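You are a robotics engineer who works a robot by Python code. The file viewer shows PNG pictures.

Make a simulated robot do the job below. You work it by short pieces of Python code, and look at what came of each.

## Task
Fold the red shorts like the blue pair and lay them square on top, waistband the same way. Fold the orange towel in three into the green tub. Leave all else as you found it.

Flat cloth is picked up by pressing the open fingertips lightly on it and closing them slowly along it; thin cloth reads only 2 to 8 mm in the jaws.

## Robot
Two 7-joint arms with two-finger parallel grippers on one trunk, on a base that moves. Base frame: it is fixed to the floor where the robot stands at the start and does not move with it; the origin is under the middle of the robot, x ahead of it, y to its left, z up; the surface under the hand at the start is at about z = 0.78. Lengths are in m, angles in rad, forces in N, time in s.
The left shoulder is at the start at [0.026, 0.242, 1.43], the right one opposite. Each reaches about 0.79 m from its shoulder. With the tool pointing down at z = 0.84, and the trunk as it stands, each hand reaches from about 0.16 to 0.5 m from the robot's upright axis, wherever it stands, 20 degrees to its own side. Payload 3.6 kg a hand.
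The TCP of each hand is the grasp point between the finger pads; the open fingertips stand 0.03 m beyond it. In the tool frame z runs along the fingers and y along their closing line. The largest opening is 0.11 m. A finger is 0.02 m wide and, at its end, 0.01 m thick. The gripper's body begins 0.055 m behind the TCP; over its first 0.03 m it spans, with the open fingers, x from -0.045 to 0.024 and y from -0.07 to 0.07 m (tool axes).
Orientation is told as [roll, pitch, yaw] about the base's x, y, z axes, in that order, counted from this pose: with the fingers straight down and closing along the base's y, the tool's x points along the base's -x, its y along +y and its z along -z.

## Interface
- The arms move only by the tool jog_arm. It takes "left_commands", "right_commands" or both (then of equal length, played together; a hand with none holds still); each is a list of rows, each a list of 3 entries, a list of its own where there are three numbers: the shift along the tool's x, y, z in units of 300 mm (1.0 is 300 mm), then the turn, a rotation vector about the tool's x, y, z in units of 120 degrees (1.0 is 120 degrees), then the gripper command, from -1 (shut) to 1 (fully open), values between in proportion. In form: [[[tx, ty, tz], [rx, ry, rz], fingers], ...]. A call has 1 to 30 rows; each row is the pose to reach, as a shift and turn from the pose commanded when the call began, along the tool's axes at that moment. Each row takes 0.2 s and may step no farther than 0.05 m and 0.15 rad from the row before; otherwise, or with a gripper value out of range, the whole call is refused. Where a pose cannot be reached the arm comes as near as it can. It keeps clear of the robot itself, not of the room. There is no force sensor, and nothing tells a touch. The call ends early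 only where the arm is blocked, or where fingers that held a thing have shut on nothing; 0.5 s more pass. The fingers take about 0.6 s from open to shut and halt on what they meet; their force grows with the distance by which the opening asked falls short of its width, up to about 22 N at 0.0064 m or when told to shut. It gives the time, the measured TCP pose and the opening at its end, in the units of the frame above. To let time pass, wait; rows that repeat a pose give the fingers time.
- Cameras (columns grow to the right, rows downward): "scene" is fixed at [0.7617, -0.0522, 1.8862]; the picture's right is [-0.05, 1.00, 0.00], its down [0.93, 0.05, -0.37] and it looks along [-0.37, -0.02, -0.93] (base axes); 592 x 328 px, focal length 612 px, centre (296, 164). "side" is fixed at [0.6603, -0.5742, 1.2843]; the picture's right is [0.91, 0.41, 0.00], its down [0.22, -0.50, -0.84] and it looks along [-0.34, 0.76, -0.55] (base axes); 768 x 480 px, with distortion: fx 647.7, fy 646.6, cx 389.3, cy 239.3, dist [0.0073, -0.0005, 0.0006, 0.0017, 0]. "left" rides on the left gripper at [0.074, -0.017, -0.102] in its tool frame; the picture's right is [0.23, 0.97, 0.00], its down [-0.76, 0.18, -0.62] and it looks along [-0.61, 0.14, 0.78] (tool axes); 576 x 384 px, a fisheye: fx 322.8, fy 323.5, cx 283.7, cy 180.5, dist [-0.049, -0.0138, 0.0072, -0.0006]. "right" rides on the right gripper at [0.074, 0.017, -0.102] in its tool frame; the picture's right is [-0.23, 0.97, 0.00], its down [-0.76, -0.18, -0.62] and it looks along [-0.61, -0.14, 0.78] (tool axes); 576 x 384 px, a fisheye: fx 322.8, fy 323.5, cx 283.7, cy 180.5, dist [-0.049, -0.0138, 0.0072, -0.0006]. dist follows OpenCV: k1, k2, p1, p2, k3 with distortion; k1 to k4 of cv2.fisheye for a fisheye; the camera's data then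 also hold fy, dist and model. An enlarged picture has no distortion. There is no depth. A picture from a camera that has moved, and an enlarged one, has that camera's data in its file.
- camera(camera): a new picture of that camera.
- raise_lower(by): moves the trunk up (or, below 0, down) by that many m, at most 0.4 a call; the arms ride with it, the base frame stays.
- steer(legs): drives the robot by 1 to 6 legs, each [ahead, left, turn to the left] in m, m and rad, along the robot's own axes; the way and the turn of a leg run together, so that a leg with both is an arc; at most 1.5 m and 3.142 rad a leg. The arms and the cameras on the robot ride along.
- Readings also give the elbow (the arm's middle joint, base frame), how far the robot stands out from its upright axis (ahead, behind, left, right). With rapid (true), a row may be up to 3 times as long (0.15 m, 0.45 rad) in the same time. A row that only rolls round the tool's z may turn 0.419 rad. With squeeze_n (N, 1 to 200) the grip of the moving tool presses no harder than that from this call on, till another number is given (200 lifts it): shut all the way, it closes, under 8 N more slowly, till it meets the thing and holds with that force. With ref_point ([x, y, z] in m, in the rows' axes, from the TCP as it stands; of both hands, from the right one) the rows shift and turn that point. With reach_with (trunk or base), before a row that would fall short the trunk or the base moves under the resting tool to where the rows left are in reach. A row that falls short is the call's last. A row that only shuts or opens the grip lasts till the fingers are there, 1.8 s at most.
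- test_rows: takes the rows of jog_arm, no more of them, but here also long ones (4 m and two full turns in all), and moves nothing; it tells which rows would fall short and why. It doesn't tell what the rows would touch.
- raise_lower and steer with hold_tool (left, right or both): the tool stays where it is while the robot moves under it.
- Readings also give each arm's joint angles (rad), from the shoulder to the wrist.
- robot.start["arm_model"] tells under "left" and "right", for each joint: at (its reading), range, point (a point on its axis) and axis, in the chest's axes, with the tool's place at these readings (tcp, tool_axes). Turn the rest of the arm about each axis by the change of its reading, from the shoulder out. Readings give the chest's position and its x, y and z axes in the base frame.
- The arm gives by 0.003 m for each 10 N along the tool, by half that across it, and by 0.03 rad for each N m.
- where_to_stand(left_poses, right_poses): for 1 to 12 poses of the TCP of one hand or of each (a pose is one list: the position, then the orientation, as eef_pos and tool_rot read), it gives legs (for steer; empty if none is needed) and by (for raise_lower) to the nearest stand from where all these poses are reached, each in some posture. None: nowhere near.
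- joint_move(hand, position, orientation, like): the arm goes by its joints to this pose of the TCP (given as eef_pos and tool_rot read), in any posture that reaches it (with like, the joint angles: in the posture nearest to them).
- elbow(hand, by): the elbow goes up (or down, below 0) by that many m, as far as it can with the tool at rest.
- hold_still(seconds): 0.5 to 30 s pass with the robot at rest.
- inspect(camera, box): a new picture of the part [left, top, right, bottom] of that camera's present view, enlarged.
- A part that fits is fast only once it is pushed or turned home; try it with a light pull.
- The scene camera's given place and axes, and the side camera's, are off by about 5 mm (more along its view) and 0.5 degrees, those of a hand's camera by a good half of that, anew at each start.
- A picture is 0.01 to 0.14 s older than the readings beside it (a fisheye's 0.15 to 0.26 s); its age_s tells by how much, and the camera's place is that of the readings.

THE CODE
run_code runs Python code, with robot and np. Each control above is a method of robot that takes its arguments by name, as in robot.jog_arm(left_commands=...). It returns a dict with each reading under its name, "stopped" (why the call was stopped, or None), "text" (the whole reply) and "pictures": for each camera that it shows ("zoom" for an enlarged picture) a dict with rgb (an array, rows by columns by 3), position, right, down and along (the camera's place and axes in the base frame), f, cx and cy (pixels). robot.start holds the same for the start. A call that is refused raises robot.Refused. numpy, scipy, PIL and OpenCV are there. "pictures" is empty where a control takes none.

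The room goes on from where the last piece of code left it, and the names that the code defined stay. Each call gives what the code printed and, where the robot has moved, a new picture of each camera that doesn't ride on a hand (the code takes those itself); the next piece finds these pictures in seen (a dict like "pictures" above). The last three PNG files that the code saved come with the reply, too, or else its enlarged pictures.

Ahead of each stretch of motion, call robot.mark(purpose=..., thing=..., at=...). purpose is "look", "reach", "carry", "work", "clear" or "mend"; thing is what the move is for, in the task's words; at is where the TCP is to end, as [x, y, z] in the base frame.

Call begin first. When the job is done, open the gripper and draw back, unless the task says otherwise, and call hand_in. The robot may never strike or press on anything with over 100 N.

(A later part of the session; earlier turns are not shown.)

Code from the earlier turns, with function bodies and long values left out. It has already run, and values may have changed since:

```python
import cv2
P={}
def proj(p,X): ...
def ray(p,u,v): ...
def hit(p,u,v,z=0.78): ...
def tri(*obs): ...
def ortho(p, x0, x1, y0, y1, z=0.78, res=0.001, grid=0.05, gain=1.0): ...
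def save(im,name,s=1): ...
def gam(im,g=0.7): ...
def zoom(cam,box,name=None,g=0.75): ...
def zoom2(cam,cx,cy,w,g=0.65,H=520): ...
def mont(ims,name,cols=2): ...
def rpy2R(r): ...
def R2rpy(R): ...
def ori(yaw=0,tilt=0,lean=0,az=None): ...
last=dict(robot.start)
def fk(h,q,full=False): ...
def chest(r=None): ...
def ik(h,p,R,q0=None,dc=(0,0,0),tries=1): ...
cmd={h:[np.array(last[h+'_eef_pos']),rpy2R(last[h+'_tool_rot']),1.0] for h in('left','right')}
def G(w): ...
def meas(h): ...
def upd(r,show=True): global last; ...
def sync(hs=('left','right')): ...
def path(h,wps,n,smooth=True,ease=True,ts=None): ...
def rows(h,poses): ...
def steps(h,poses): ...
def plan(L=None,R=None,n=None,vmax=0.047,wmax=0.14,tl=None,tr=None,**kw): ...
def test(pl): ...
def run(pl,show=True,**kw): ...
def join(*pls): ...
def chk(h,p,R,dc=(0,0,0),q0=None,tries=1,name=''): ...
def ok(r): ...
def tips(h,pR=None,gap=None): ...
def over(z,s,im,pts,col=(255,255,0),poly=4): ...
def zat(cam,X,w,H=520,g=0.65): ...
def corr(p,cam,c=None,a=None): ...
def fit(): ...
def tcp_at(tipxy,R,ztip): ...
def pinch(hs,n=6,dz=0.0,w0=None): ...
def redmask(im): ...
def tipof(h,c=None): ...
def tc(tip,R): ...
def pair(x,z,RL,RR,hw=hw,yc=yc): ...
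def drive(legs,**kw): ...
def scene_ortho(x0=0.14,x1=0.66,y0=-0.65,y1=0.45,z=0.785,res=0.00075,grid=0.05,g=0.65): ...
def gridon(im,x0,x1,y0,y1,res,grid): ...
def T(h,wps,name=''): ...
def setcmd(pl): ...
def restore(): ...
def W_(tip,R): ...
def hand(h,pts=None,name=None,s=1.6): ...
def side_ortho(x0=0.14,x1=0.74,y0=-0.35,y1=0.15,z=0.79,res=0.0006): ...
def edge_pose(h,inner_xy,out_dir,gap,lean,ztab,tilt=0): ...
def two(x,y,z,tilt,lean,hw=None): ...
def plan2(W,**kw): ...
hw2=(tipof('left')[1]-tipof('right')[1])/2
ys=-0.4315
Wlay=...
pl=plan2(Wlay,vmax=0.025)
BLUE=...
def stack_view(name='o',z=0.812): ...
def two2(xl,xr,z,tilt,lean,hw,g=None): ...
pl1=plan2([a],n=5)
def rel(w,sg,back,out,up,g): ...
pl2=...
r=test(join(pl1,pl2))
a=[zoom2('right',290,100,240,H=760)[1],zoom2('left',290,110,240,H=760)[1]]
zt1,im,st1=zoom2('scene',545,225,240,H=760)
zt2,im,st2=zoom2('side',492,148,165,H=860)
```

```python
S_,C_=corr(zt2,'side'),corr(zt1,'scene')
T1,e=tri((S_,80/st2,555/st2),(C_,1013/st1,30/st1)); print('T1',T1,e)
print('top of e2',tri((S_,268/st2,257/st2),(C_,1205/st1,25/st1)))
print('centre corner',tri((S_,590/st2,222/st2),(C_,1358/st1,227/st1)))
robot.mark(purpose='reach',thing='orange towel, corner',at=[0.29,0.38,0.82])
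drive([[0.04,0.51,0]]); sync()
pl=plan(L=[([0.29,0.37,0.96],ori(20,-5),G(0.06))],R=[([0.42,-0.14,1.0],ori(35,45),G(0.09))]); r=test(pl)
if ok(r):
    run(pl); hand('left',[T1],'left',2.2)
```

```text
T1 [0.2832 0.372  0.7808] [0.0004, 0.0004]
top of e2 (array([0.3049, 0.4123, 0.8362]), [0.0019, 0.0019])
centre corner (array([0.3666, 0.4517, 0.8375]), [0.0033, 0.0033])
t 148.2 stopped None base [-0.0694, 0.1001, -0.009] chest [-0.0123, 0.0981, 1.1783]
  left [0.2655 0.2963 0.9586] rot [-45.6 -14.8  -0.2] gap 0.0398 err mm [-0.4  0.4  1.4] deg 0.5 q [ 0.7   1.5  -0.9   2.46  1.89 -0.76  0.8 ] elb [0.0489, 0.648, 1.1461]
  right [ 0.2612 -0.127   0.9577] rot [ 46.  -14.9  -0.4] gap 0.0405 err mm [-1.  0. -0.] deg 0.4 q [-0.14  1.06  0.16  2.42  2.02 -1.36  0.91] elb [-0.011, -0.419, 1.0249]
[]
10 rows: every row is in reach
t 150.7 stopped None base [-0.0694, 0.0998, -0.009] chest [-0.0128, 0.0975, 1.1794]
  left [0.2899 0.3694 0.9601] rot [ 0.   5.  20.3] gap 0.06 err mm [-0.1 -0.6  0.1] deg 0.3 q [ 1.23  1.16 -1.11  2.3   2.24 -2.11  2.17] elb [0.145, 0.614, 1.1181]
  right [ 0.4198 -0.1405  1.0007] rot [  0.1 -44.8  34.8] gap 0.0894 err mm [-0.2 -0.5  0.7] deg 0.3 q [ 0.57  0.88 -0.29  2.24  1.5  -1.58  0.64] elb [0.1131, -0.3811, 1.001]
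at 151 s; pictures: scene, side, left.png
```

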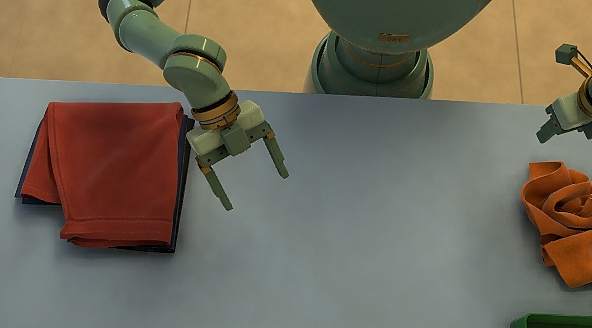

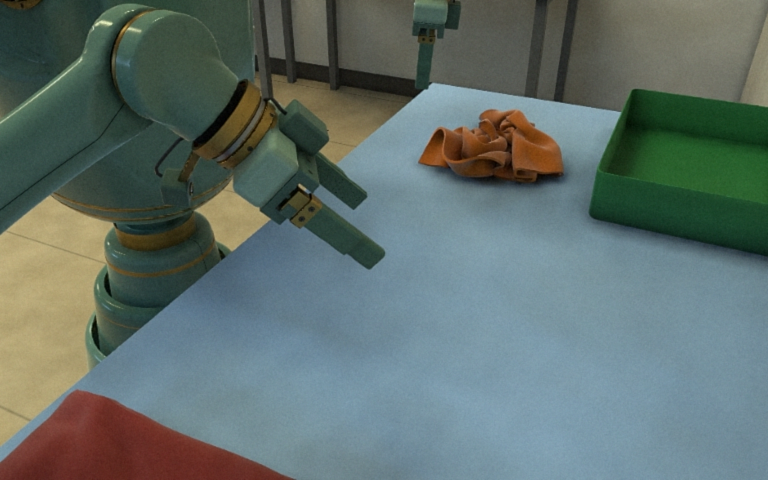

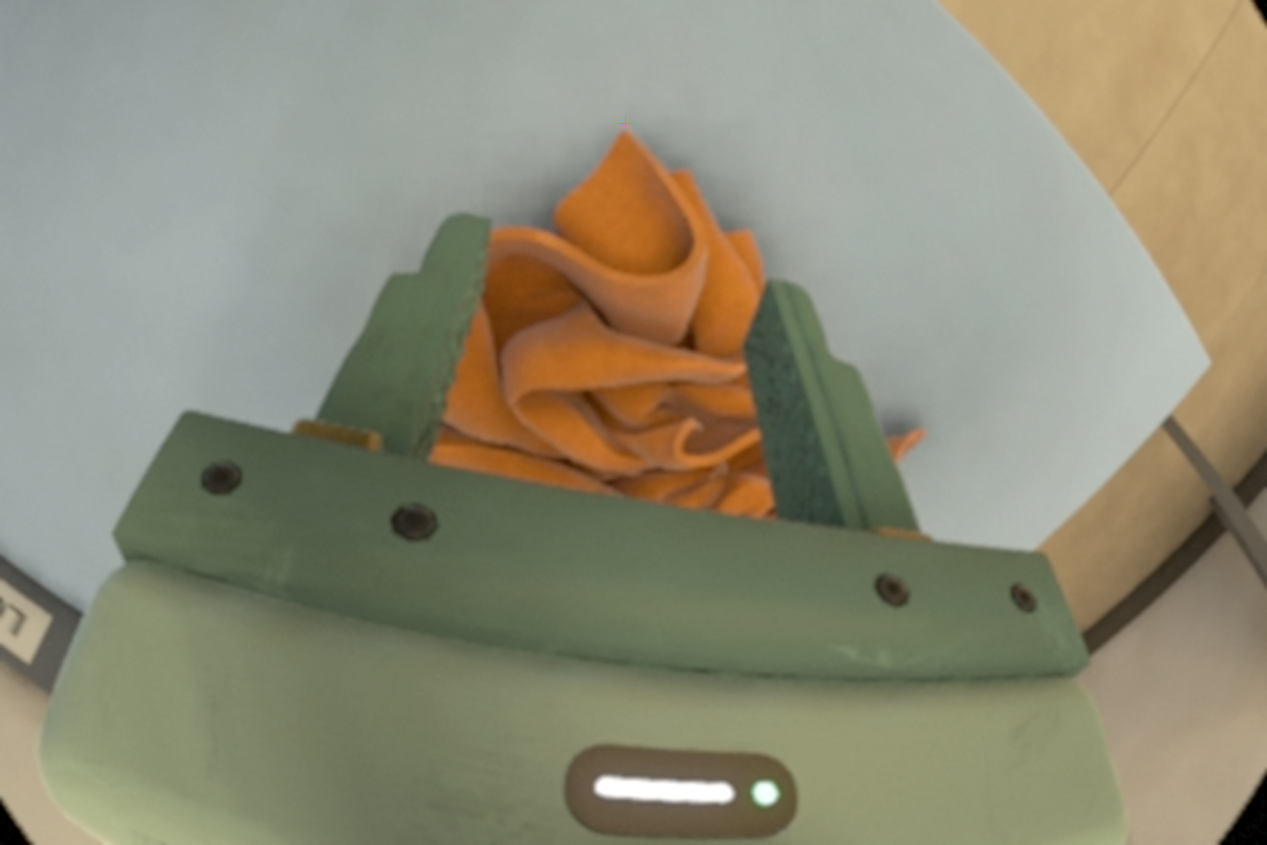

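```python
zl_,im,sl_=zoom2('left',300,145,220,H=1000); save(im,'z1')
save(scene_ortho(0.24,0.42,0.32,0.50,z=0.785,res=0.0002,grid=0.01),'o')
```

```text
at 151 s; pictures: z1.png, o.png
```

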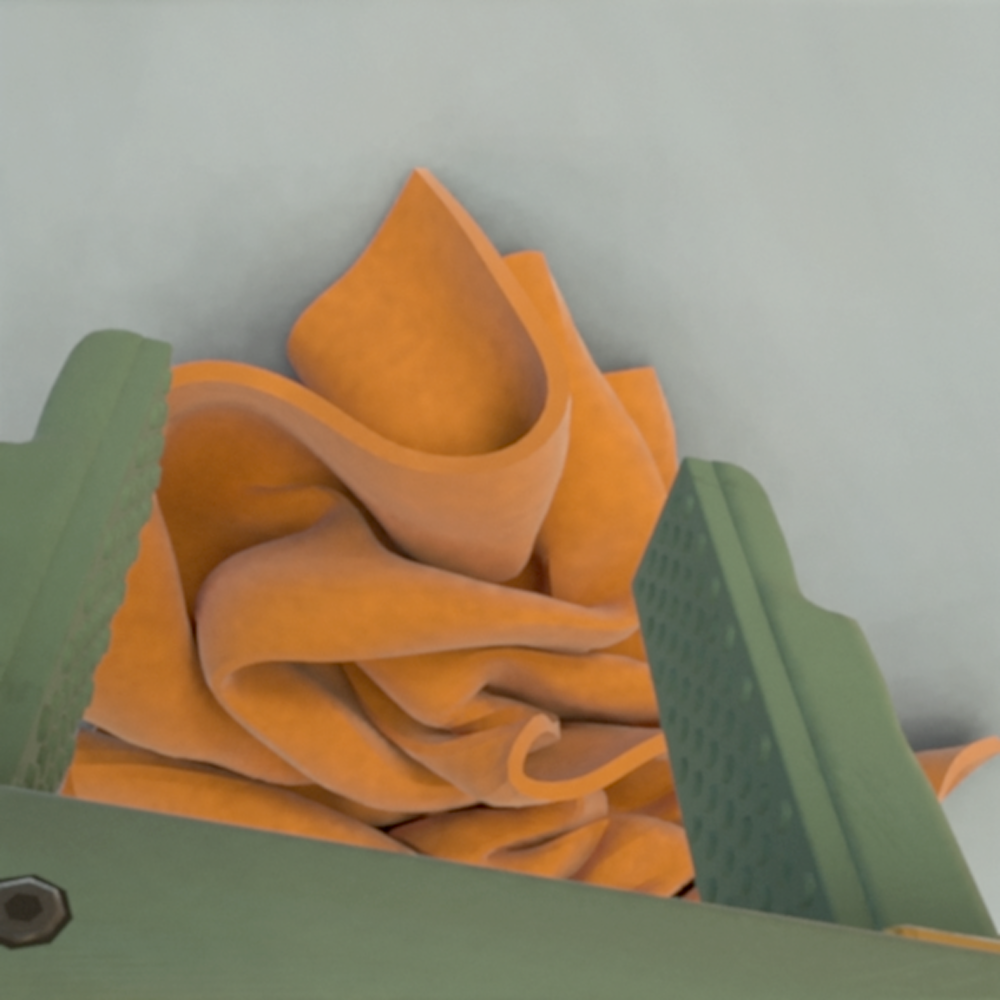

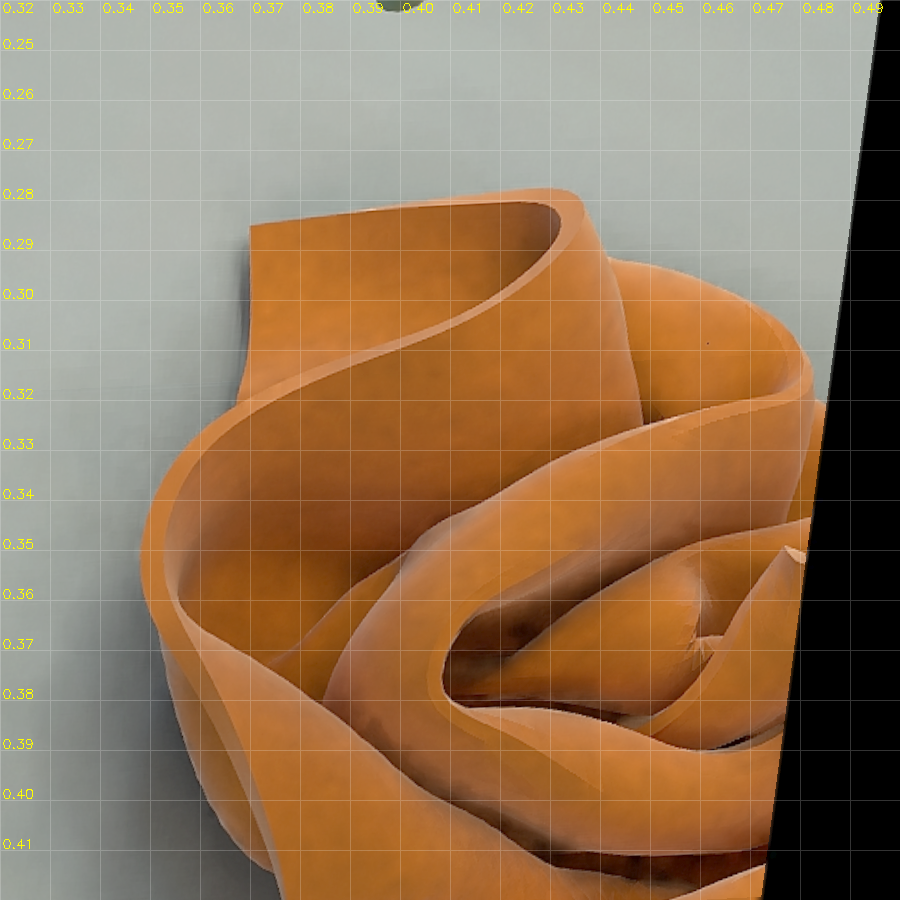

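```python
sync()
gT=edge_pose('left',[0.300,0.400],-1,0.044,5,0.7785,tilt=18)
Rm=ori(5,12,16)
robot.mark(purpose='reach',thing='orange towel, corner',at=list(gT[0]))
pl=plan(L=[(gT[0]+[-0.008,-0.026,0.06],Rm,G(0.044)),(gT[0]+[-0.002,-0.011,0.022],ori(0,18,13),None),gT],tl=[4,7,10],n=11); print(steps('left',pl['left'])); r=test(pl)
if ok(r):
    run(pl)
    a=hand('left',s=1.5); z,im,s=zat('side',[0.31,0.38,0.80],128,H=576); save(np.hstack([a[:,100:760],im]),'z1')
```

```text
(np.float64(0.021177913701075926), 0.12362348699433517)
11 rows: every row is in reach
t 153.3 stopped None base [-0.0694, 0.0998, -0.009] chest [-0.0128, 0.0973, 1.1794]
  left [0.2902 0.3725 0.8136] rot [  5.2 -18.3  -0.4] gap 0.0438 err mm [ 0.5 -0.3  1. ] deg 0.5 q [ 0.81  1.14 -1.32  2.34  1.06 -1.66  1.78] elb [0.1101, 0.611, 1.059]
  right [ 0.4198 -0.1406  1.0004] rot [  0.2 -44.8  34.7] gap 0.0894 err mm [ 0.  -0.1 -0.3] deg 0.1 q [ 0.57  0.88 -0.29  2.24  1.5  -1.58  0.64] elb [0.1131, -0.3811, 1.001]
at 153 s; pictures: scene, side, z1.png
```

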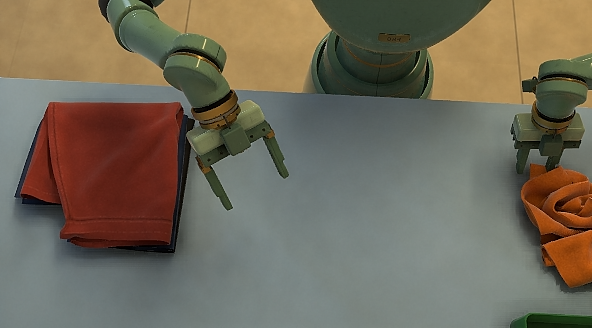

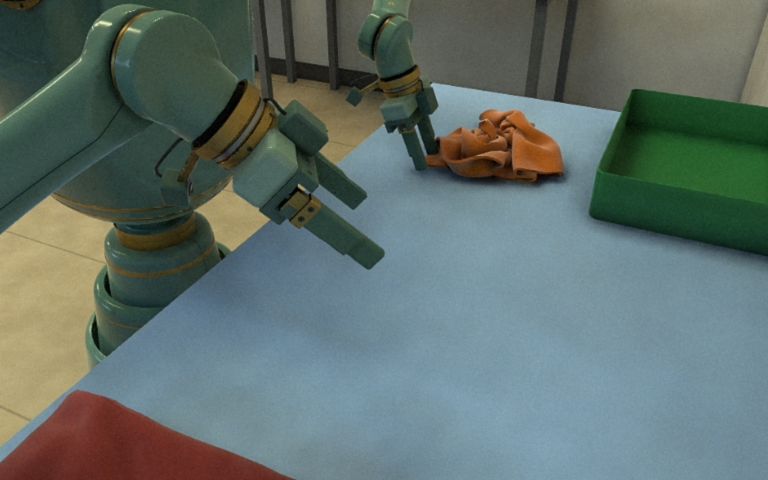

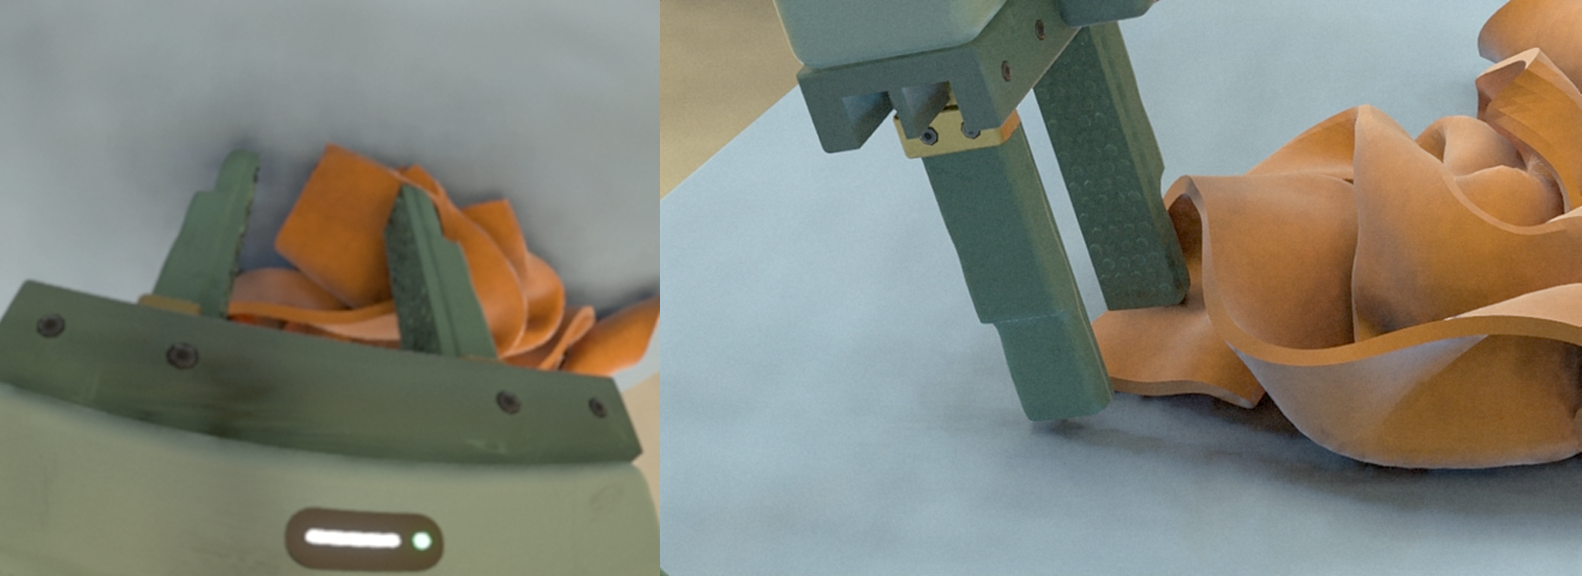

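```python
Ls=[]
for t in np.linspace(0,1,7)[1:]:
    gap=0.044+(0.008-0.044)*t; lean=5+7*t**1.5
    Ls.append(edge_pose('left',[0.300,0.400],-1,gap,lean,0.7783+0.001*t,tilt=18))
Ls+=[(Ls[-1][0],Ls[-1][1],-1)]*2
run({'left':Ls})
a=hand('left',s=1.5); z,im,s=zat('side',[0.31,0.38,0.80],128,H=576); save(np.hstack([a[:,100:760],im]),'z1')
```

```text
t 155.5 stopped None base [-0.0694, 0.0998, -0.009] chest [-0.0126, 0.0973, 1.1794]
  left [0.2896 0.387  0.8141] rot [ 11.8 -17.9  -0.3] gap 0.0024 err mm [ 0.1 -0.2  1.2] deg 0.4 q [ 0.83  1.12 -1.33  2.33  1.11 -1.84  1.87] elb [0.1151, 0.6061, 1.0529]
  right [ 0.42   -0.1406  1.0003] rot [  0.2 -44.8  34.7] gap 0.0894 err mm [ 0.2 -0.1 -0.4] deg 0.1 q [ 0.57  0.88 -0.29  2.24  1.5  -1.58  0.64] elb [0.1131, -0.3811, 1.001]
at 156 s; pictures: scene, side, z1.png
```

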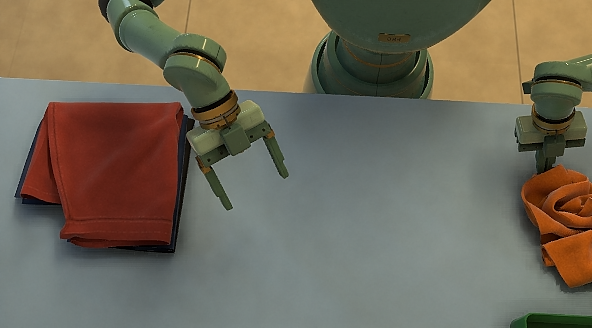

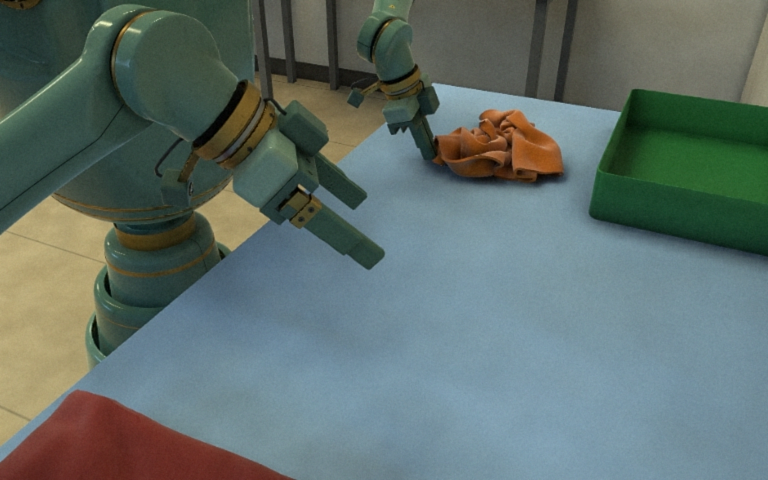

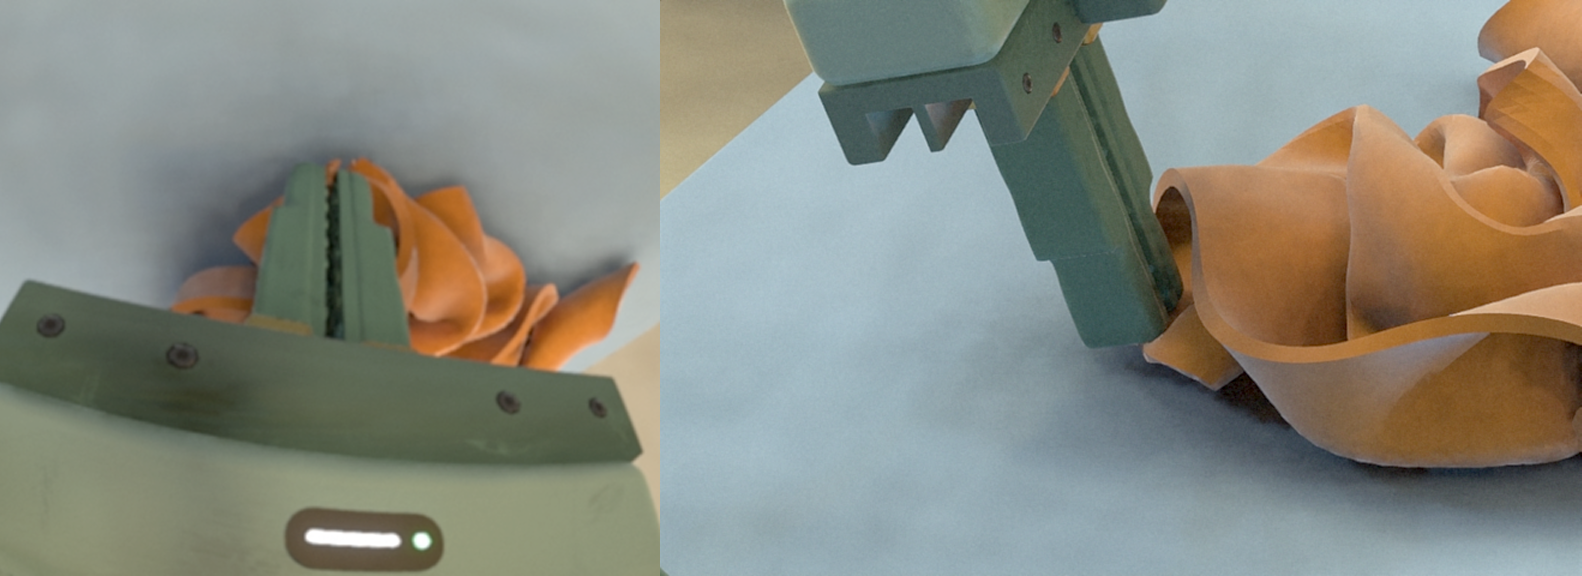

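```python
robot.mark(purpose='work',thing='orange towel, lift by a corner',at=[0.30,0.36,0.95])
pl=plan(L=[([0.288,0.383,0.86],ori(-3,20,8),None),([0.30,0.36,0.95],ori(-15,28,0),None)],n=8); run(pl)
z1_,a,s=zoom2('left',290,140,150,H=600); z,im,s=zat('side',tipof('left')-[0,0,0.05],200,H=600); save(np.hstack([a,im]),'z1')
```

```text
t 156.5 stopped stopped in row 3 (left hand): the held thing left the tool; the commanded pose is now the measured one base [-0.0694, 0.0998, -0.009] chest [-0.0125, 0.0973, 1.1794]
  left [0.2884 0.3825 0.8591] rot [  8.2 -20.   -3.2] gap 0.0 err mm [-11.6  22.5 -90.9] deg 18.7 q [ 0.87  1.21 -1.27  2.46  1.18 -1.79  1.8 ] elb [0.1051, 0.6199, 1.079]
  right [ 0.4201 -0.1406  1.0002] rot [  0.2 -44.8  34.7] gap 0.0894 err mm [ 0.3 -0.1 -0.5] deg 0.1 q [ 0.57  0.88 -0.29  2.24  1.5  -1.58  0.64] elb [0.1131, -0.3811, 1.001]
STOP time_s: 156.5
left_eef_pos: [0.2884, 0.3825, 0.8591]
left_tool_rot: [0.143, -0.349, -0.056]
left_finger_gap: 0.0
left_joint angles: [0.873, 1.21, -1.272, 2.457, 1.178, -1.791, 1.799]
left_elbow: [0.1051, 0.6199, 1.079]
right_eef_pos: [0.4201, -0.1406, 1.0002]
right_tool_rot: [0.003, -0.782, 0.605]
right_finger_gap: 0.0894
right_joint angles: [0.569, 0.883, -0.291, 2.238, 1.496, -1.581, 0.637]
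right_elbow: [0.1131, -0.3811, 1.001]
left joints allow a turn about the tool's z of: [4.887, -1.222]
trunk travel left (down, up): [-0.293, 0.47]
robot x, y, heading: [-0.0694, 0.0998, -0.009]
stands out: [0.54, 0.29, 0.59, 0.56]
chest position: [-0.0125, 0.0973, 1.1794]
chest axes: [[0.988, -0.0043, -0.1545], [0.0043, 1.0, 0.0], [0.1545, -0.0007, 0.988]]
stopped in row 3 (left hand): the held thing left the tool; the commanded pose is now the measured one
at 156 s; pictures: scene, side, z1.png
```

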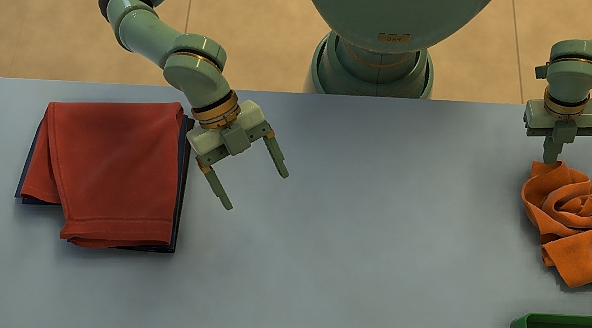

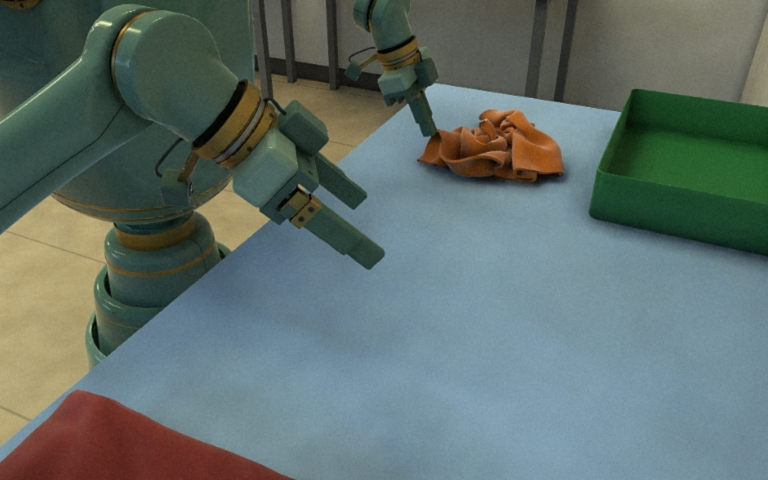

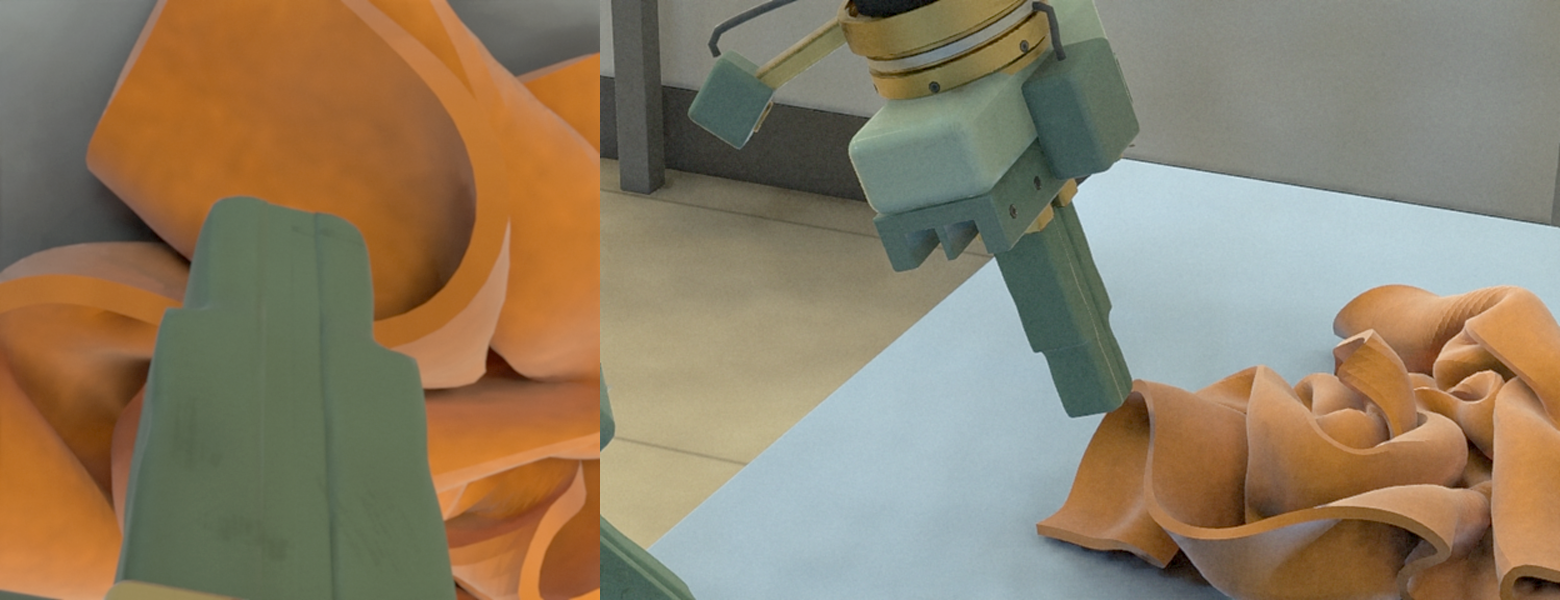

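```python
sync(); cmd['left'][2]=-1
za,a,sa=zoom2('scene',545,182,100,H=480); zb_,b,sb=zoom2('side',445,150,128,H=480)
save(np.hstack([a[:,:800],b]),'z1')
zl_,c_,sl_=zoom2('left',290,110,220,H=800); save(c_,'z2')
```

```text
at 156 s; pictures: z1.png, z2.png
```

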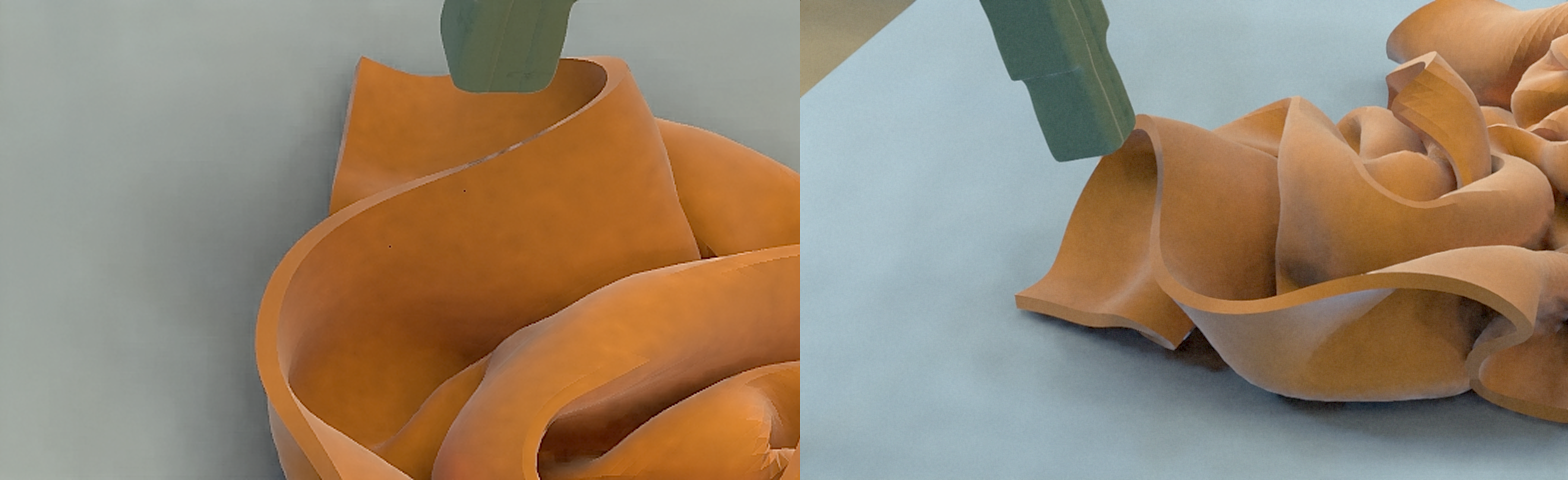

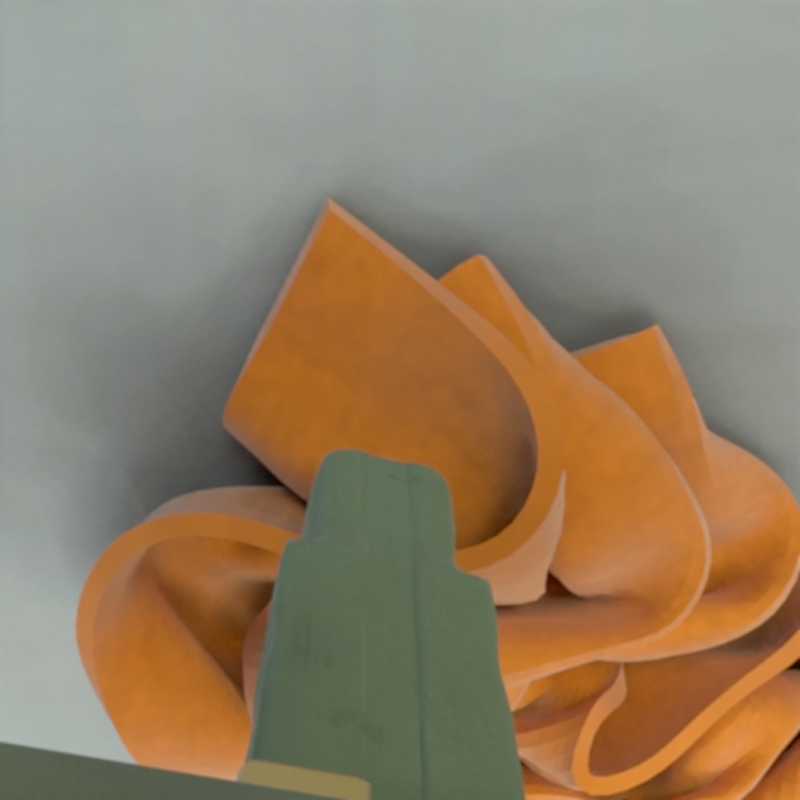

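```python
A_,B_,L_=corr(za,'scene'),corr(zb_,'side'),corr(zl_,'left')
print('tip',tri((A_,361/sa,57/sa),(B_,216/sb,298/sb),(L_,330/sl_,200/sl_)))
print('e1 end',tri((B_,375/sb,348/sb),(L_,222/sl_,420/sl_)))
print('top',tri((A_,615/sa,62/sa),(B_,342/sb,117/sb)))
def epi(pa,ua,va,pb,curve):
    best=min(((tri((pa,ua,va),(pb,u,v))) for u,v in curve),key=lambda t:t[1][0]); return best
def dens(c,n=20): 
    c=np.array(c,float); return np.concatenate([np.linspace(c[i],c[i+1],n) for i in range(len(c)-1)])
curveL=dens([(330,200),(420,272),(480,325),(525,380),(548,440),(545,490),(510,540),(460,560)])/sl_
for u,v in((243,277),(258,245),(272,205),(295,165),(320,130)):
    print((u,v),epi(B_,u/sb,v/sb,L_,curveL))
for z in(0.785,0.80): print('fold behind',hit(L_,483/sl_,256/sl_,z),hit(L_,440/sl_,278/sl_,z))
```

```text
tip (array([0.2789, 0.3795, 0.7839]), [0.0005, 0.0025, 0.0023])
e1 end (array([0.332 , 0.3666, 0.7839]), [0.0012, 0.0012])
top (array([0.2983, 0.4165, 0.8283]), [0.0017, 0.0017])
(243, 277) (array([0.2827, 0.3855, 0.7868]), [0.0001, 0.0001])
(258, 245) (array([0.2839, 0.394 , 0.7936]), [0.0, 0.0])
(272, 205) (array([0.2845, 0.4029, 0.8028]), [0.0, 0.0])
(295, 165) (array([0.2876, 0.4121, 0.8122]), [0.0001, 0.0001])
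(320, 130) (array([0.2933, 0.4169, 0.8224]), [0.0, 0.0])
fold behind [0.2864 0.4081 0.785 ] [0.2919 0.402  0.785 ]
fold behind [0.2758 0.403  0.8   ] [0.2808 0.3976 0.8   ]
at 156 s; pictures: none, as the robot has not moved
```

```python
pl0=P['left']
hand('left',None,'left',2.2)
zl2,c_,sl2=zoom2('left',470,190,180,H=700); zb2,b,sb2=zoom2('side',500,125,128,H=520)
c2=np.zeros((700,b.shape[1],3),np.uint8); c2[:520]=b
save(np.hstack([c_,c2]),'z2')
```

```text
at 156 s; pictures: left.png, z2.png
```

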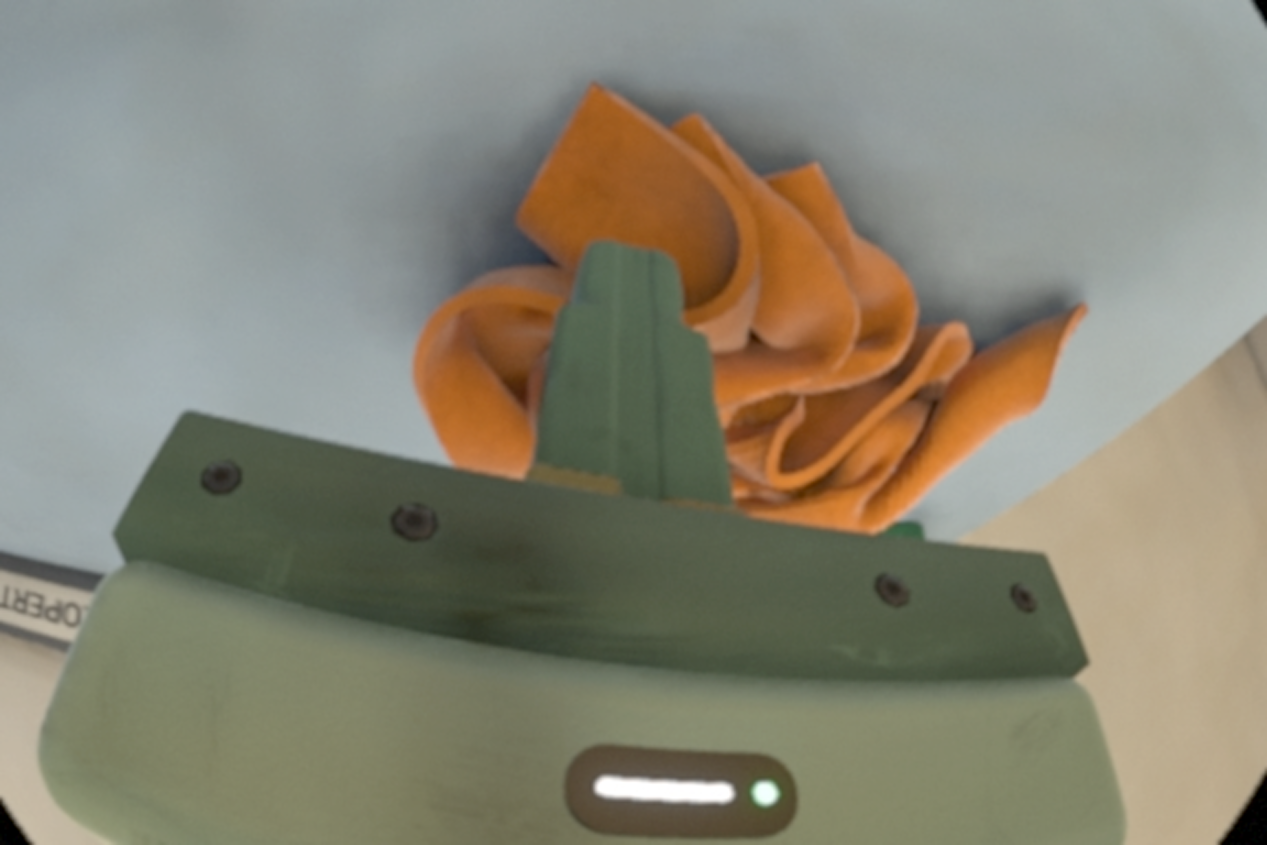

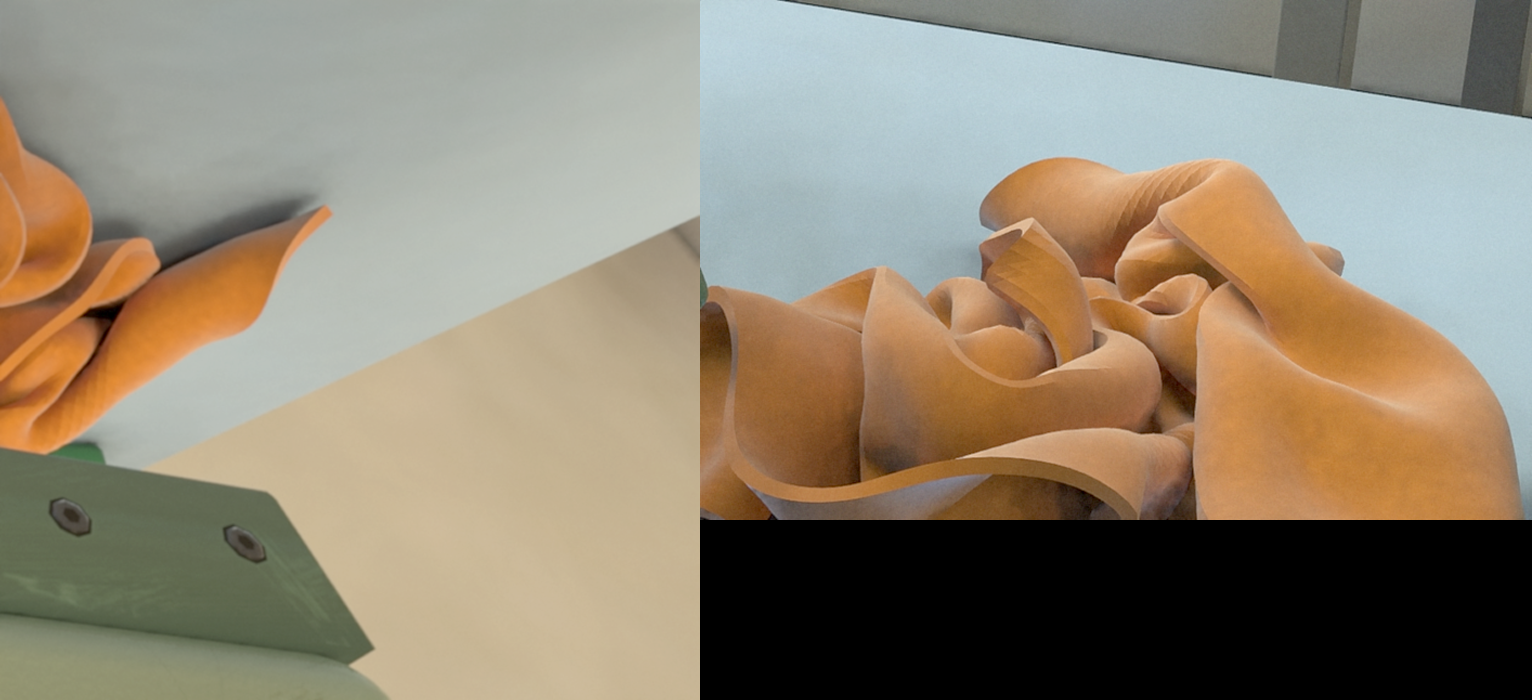

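```python
robot.mark(purpose='mend',thing='orange towel, grip the corner deeper',at=[0.286,0.363,0.812])
def ep(x,y,z,gap,lean,tilt=22):
    p,R,g=edge_pose('left',[x,y],-1,gap,lean,z,tilt=tilt); return (p,R,g)
w1=ep(0.280,0.399,0.818,0.056,4); w2=ep(0.297,0.403,0.798,0.056,4); w3=ep(0.297,0.392,0.7785,0.056,2.2)
pl=plan(L=[w1,w2,w3],tl=[4,7,11],n=11,ease=False)
pl['left']=[(p,R,G(0.056)) for p,R,g in pl['left']]
r=test(pl)
if ok(r):
    run(pl)
    z1_,a,s=zoom2('left',290,130,230,H=576); z,im,s=zat('side',[0.31,0.38,0.80],128,H=576); save(np.hstack([a,im]),'z1')
```

```text
11 rows: every row is in reach
t 159.1 stopped None base [-0.0694, 0.0999, -0.009] chest [-0.0129, 0.0972, 1.1795]
  left [0.2843 0.3607 0.8132] rot [  2.6 -22.1  -0.2] gap 0.0562 err mm [-0.2  0.5  1.8] deg 0.4 q [ 0.75  1.15 -1.31  2.38  0.93 -1.6   1.8 ] elb [0.1022, 0.6118, 1.054]
  right [ 0.4198 -0.1407  1.0004] rot [  0.2 -44.8  34.8] gap 0.0894 err mm [-0.3 -0.1  0.2] deg 0.1 q [ 0.57  0.88 -0.29  2.24  1.5  -1.58  0.64] elb [0.1131, -0.3811, 1.001]
at 159 s; pictures: scene, side, z1.png
```

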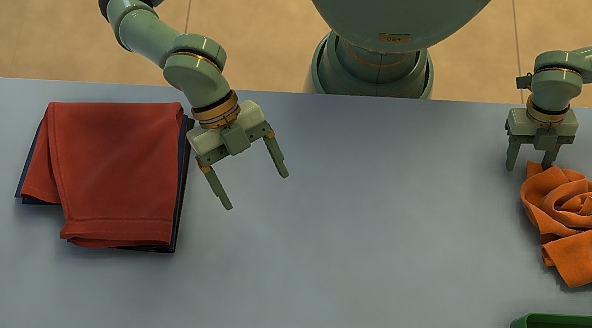

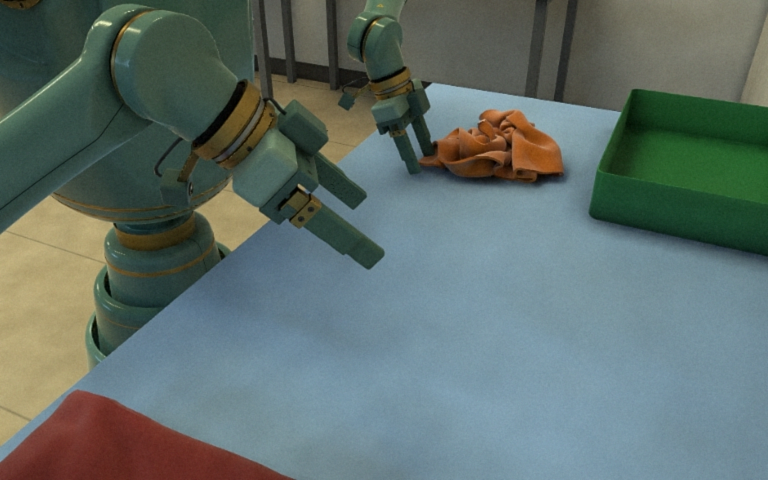

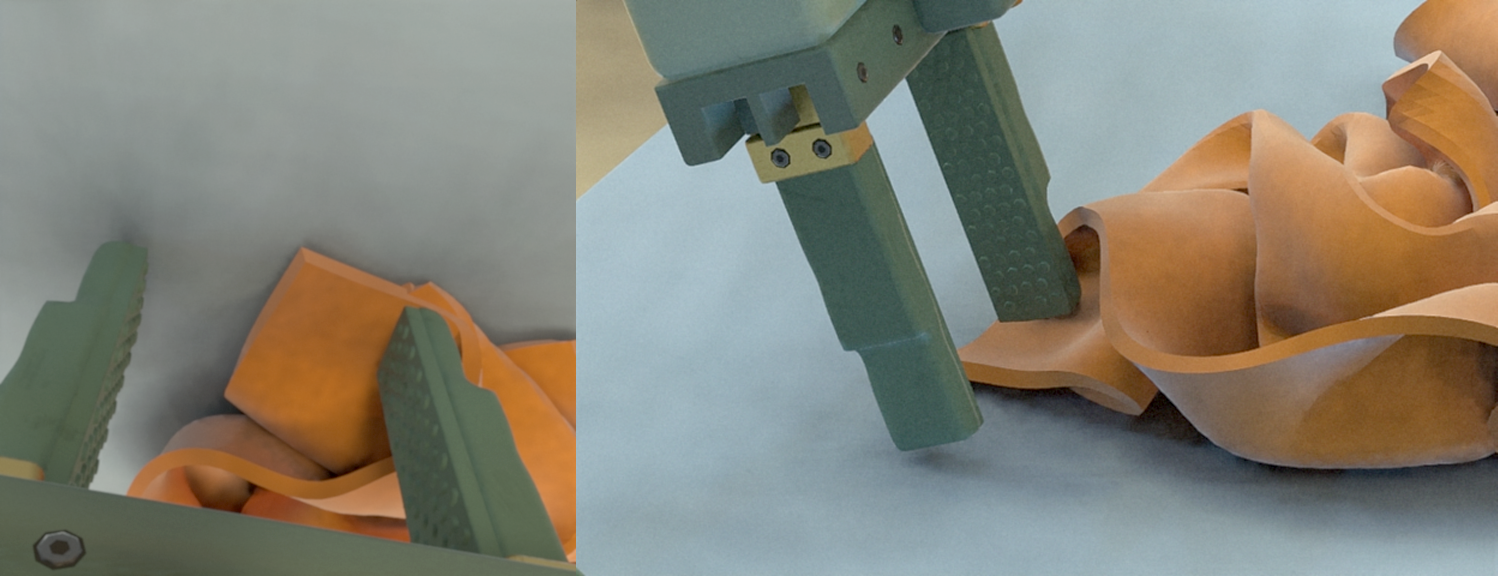

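```python
z1_c=corr(z1_,'left'); print('tip now',hit(z1_c,303/(576/z1_['rgb'].shape[0]),249/(576/z1_['rgb'].shape[0]),0.787))
Ls=[]
for tilt,gap,lean,dx in((15,0.052,2.5,0.0005),(8,0.046,3,0.001),(3,0.039,3.5,0.001),(2,0.032,4.5,0.001),(2,0.025,5.5,0.001),(2,0.018,7,0.001),(2,0.012,9,0.001),(2,0.006,11,0.001)):
    Ls.append(edge_pose('left',[0.297+dx,0.392],-1,gap,lean,0.7785,tilt=tilt))
Ls+=[(Ls[-1][0],Ls[-1][1],-1)]*2
run({'left':Ls})
z1_,a,s=zoom2('left',290,140,130,H=576); z,im,s=zat('side',[0.31,0.38,0.80],128,H=576); save(np.hstack([a,im]),'z1')
```

```text
tip now [0.2749 0.3667 0.787 ]
t 161.8 stopped stopped in row 8 (left hand): the held thing left the tool; the commanded pose is now the measured one base [-0.0694, 0.0998, -0.009] chest [-0.0127, 0.0972, 1.1794]
  left [0.2955 0.3793 0.8129] rot [11.1 -2.1 -0.1] gap 0.0056 err mm [ 0.2 -1.4  2.3] deg 0.2 q [ 0.96  1.03 -1.34  2.17  1.54 -1.95  1.79] elb [0.1482, 0.5909, 1.053]
  right [ 0.4199 -0.1407  1.0003] rot [  0.2 -44.8  34.7] gap 0.0894 err mm [-0.2 -0.1  0.1] deg 0.0 q [ 0.57  0.88 -0.29  2.24  1.5  -1.58  0.64] elb [0.1131, -0.3811, 1.001]
STOP time_s: 161.8
left_eef_pos: [0.2955, 0.3793, 0.8129]
left_tool_rot: [0.194, -0.037, -0.001]
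left_finger_gap: 0.0056
left_joint angles: [0.963, 1.026, -1.337, 2.173, 1.536, -1.951, 1.787]
left_elbow: [0.1482, 0.5909, 1.053]
right_eef_pos: [0.4199, -0.1407, 1.0003]
right_tool_rot: [0.003, -0.782, 0.605]
right_finger_gap: 0.0894
right_joint angles: [0.569, 0.883, -0.291, 2.238, 1.496, -1.581, 0.637]
right_elbow: [0.1131, -0.3811, 1.001]
left joints allow a turn about the tool's z of: [4.712, -1.222]
trunk travel left (down, up): [-0.293, 0.47]
robot x, y, heading: [-0.0694, 0.0998, -0.009]
stands out: [0.54, 0.29, 0.56, 0.56]
chest position: [-0.0127, 0.0972, 1.1794]
chest axes: [[0.988, -0.0042, -0.1544], [0.0043, 1.0, 0.0002], [0.1544, -0.0009, 0.988]]
stopped in row 8 (left hand): the held thing left the tool; the commanded pose is now the measured one
at 162 s; pictures: scene, side, z1.png
```

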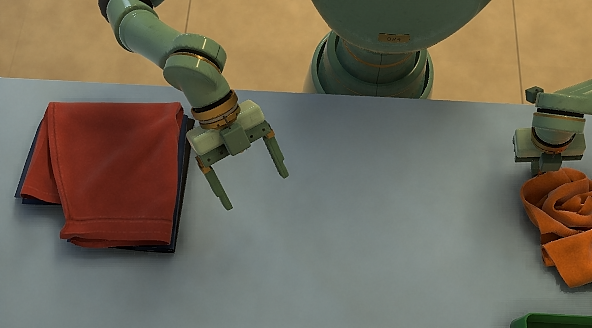

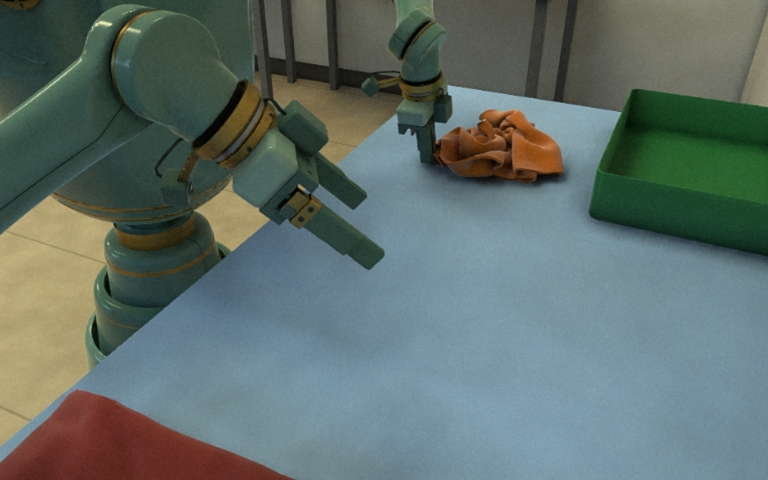

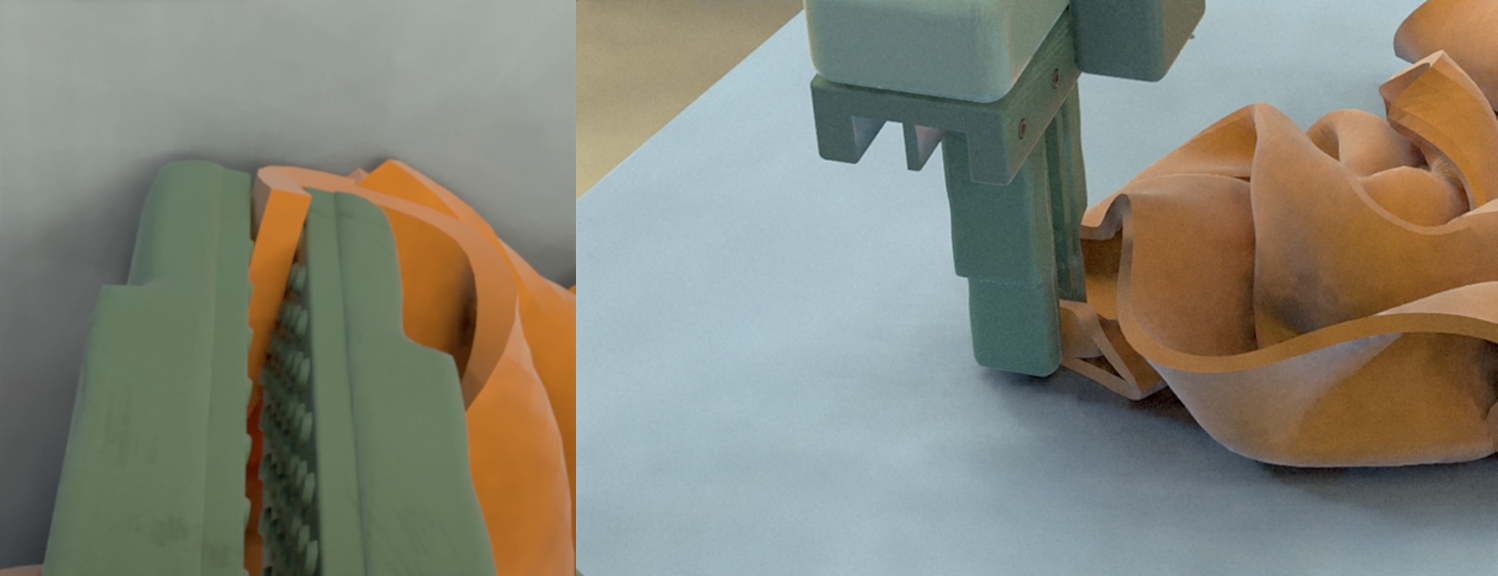

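```python
sync(['left']); p,R,_=cmd['left']
run({'left':[(p,R,-1)]*2})
z1_,a,s=zoom2('left',290,140,130,H=500)
if last['left_finger_gap']>0.001:
    robot.mark(purpose='work',thing='orange towel, lift by a corner',at=[0.30,0.37,0.93])
    pl=plan(L=[([0.297,0.381,0.85],ori(0,5,8),None),([0.305,0.375,0.93],ori(-10,20,0),None)],n=9); r=run(pl)
z1_,b,s=zoom2('left',290,140,150,H=500); z,im,s=zat('side',meas('left')[0]-[0,0,0.07],200,H=500); save(np.hstack([a[:,100:400],b[:,100:400],im]),'z1')
```

```text
t 162.7 stopped None base [-0.0694, 0.0998, -0.009] chest [-0.0127, 0.0973, 1.1794]
  left [0.2956 0.3789 0.8132] rot [11.1 -2.1 -0.1] gap 0.0027 err mm [ 0.1 -0.4  0.3] deg 0.0 q [ 0.96  1.02 -1.34  2.17  1.54 -1.96  1.79] elb [0.149, 0.5899, 1.053]
  right [ 0.42   -0.1406  1.0004] rot [  0.2 -44.8  34.7] gap 0.0894 err mm [-0.1  0.   0.2] deg 0.0 q [ 0.57  0.88 -0.29  2.24  1.5  -1.58  0.64] elb [0.1131, -0.3811, 1.001]
t 165.0 stopped None base [-0.0694, 0.0998, -0.009] chest [-0.0125, 0.0974, 1.1794]
  left [0.3054 0.3753 0.9294] rot [ -0.2 -19.8 -10. ] gap 0.0027 err mm [ 0.4  0.3 -0.6] deg 0.3 q [ 1.02  1.33 -1.12  2.49  1.49 -1.62  1.47] elb [0.093, 0.6351, 1.122]
  right [ 0.4201 -0.1405  1.0002] rot [  0.2 -44.8  34.7] gap 0.0894 err mm [0.  0.1 0. ] deg 0.0 q [ 0.57  0.88 -0.29  2.24  1.5  -1.58  0.64] elb [0.1131, -0.3811, 1.001]
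at 165 s; pictures: scene, side, z1.png
```

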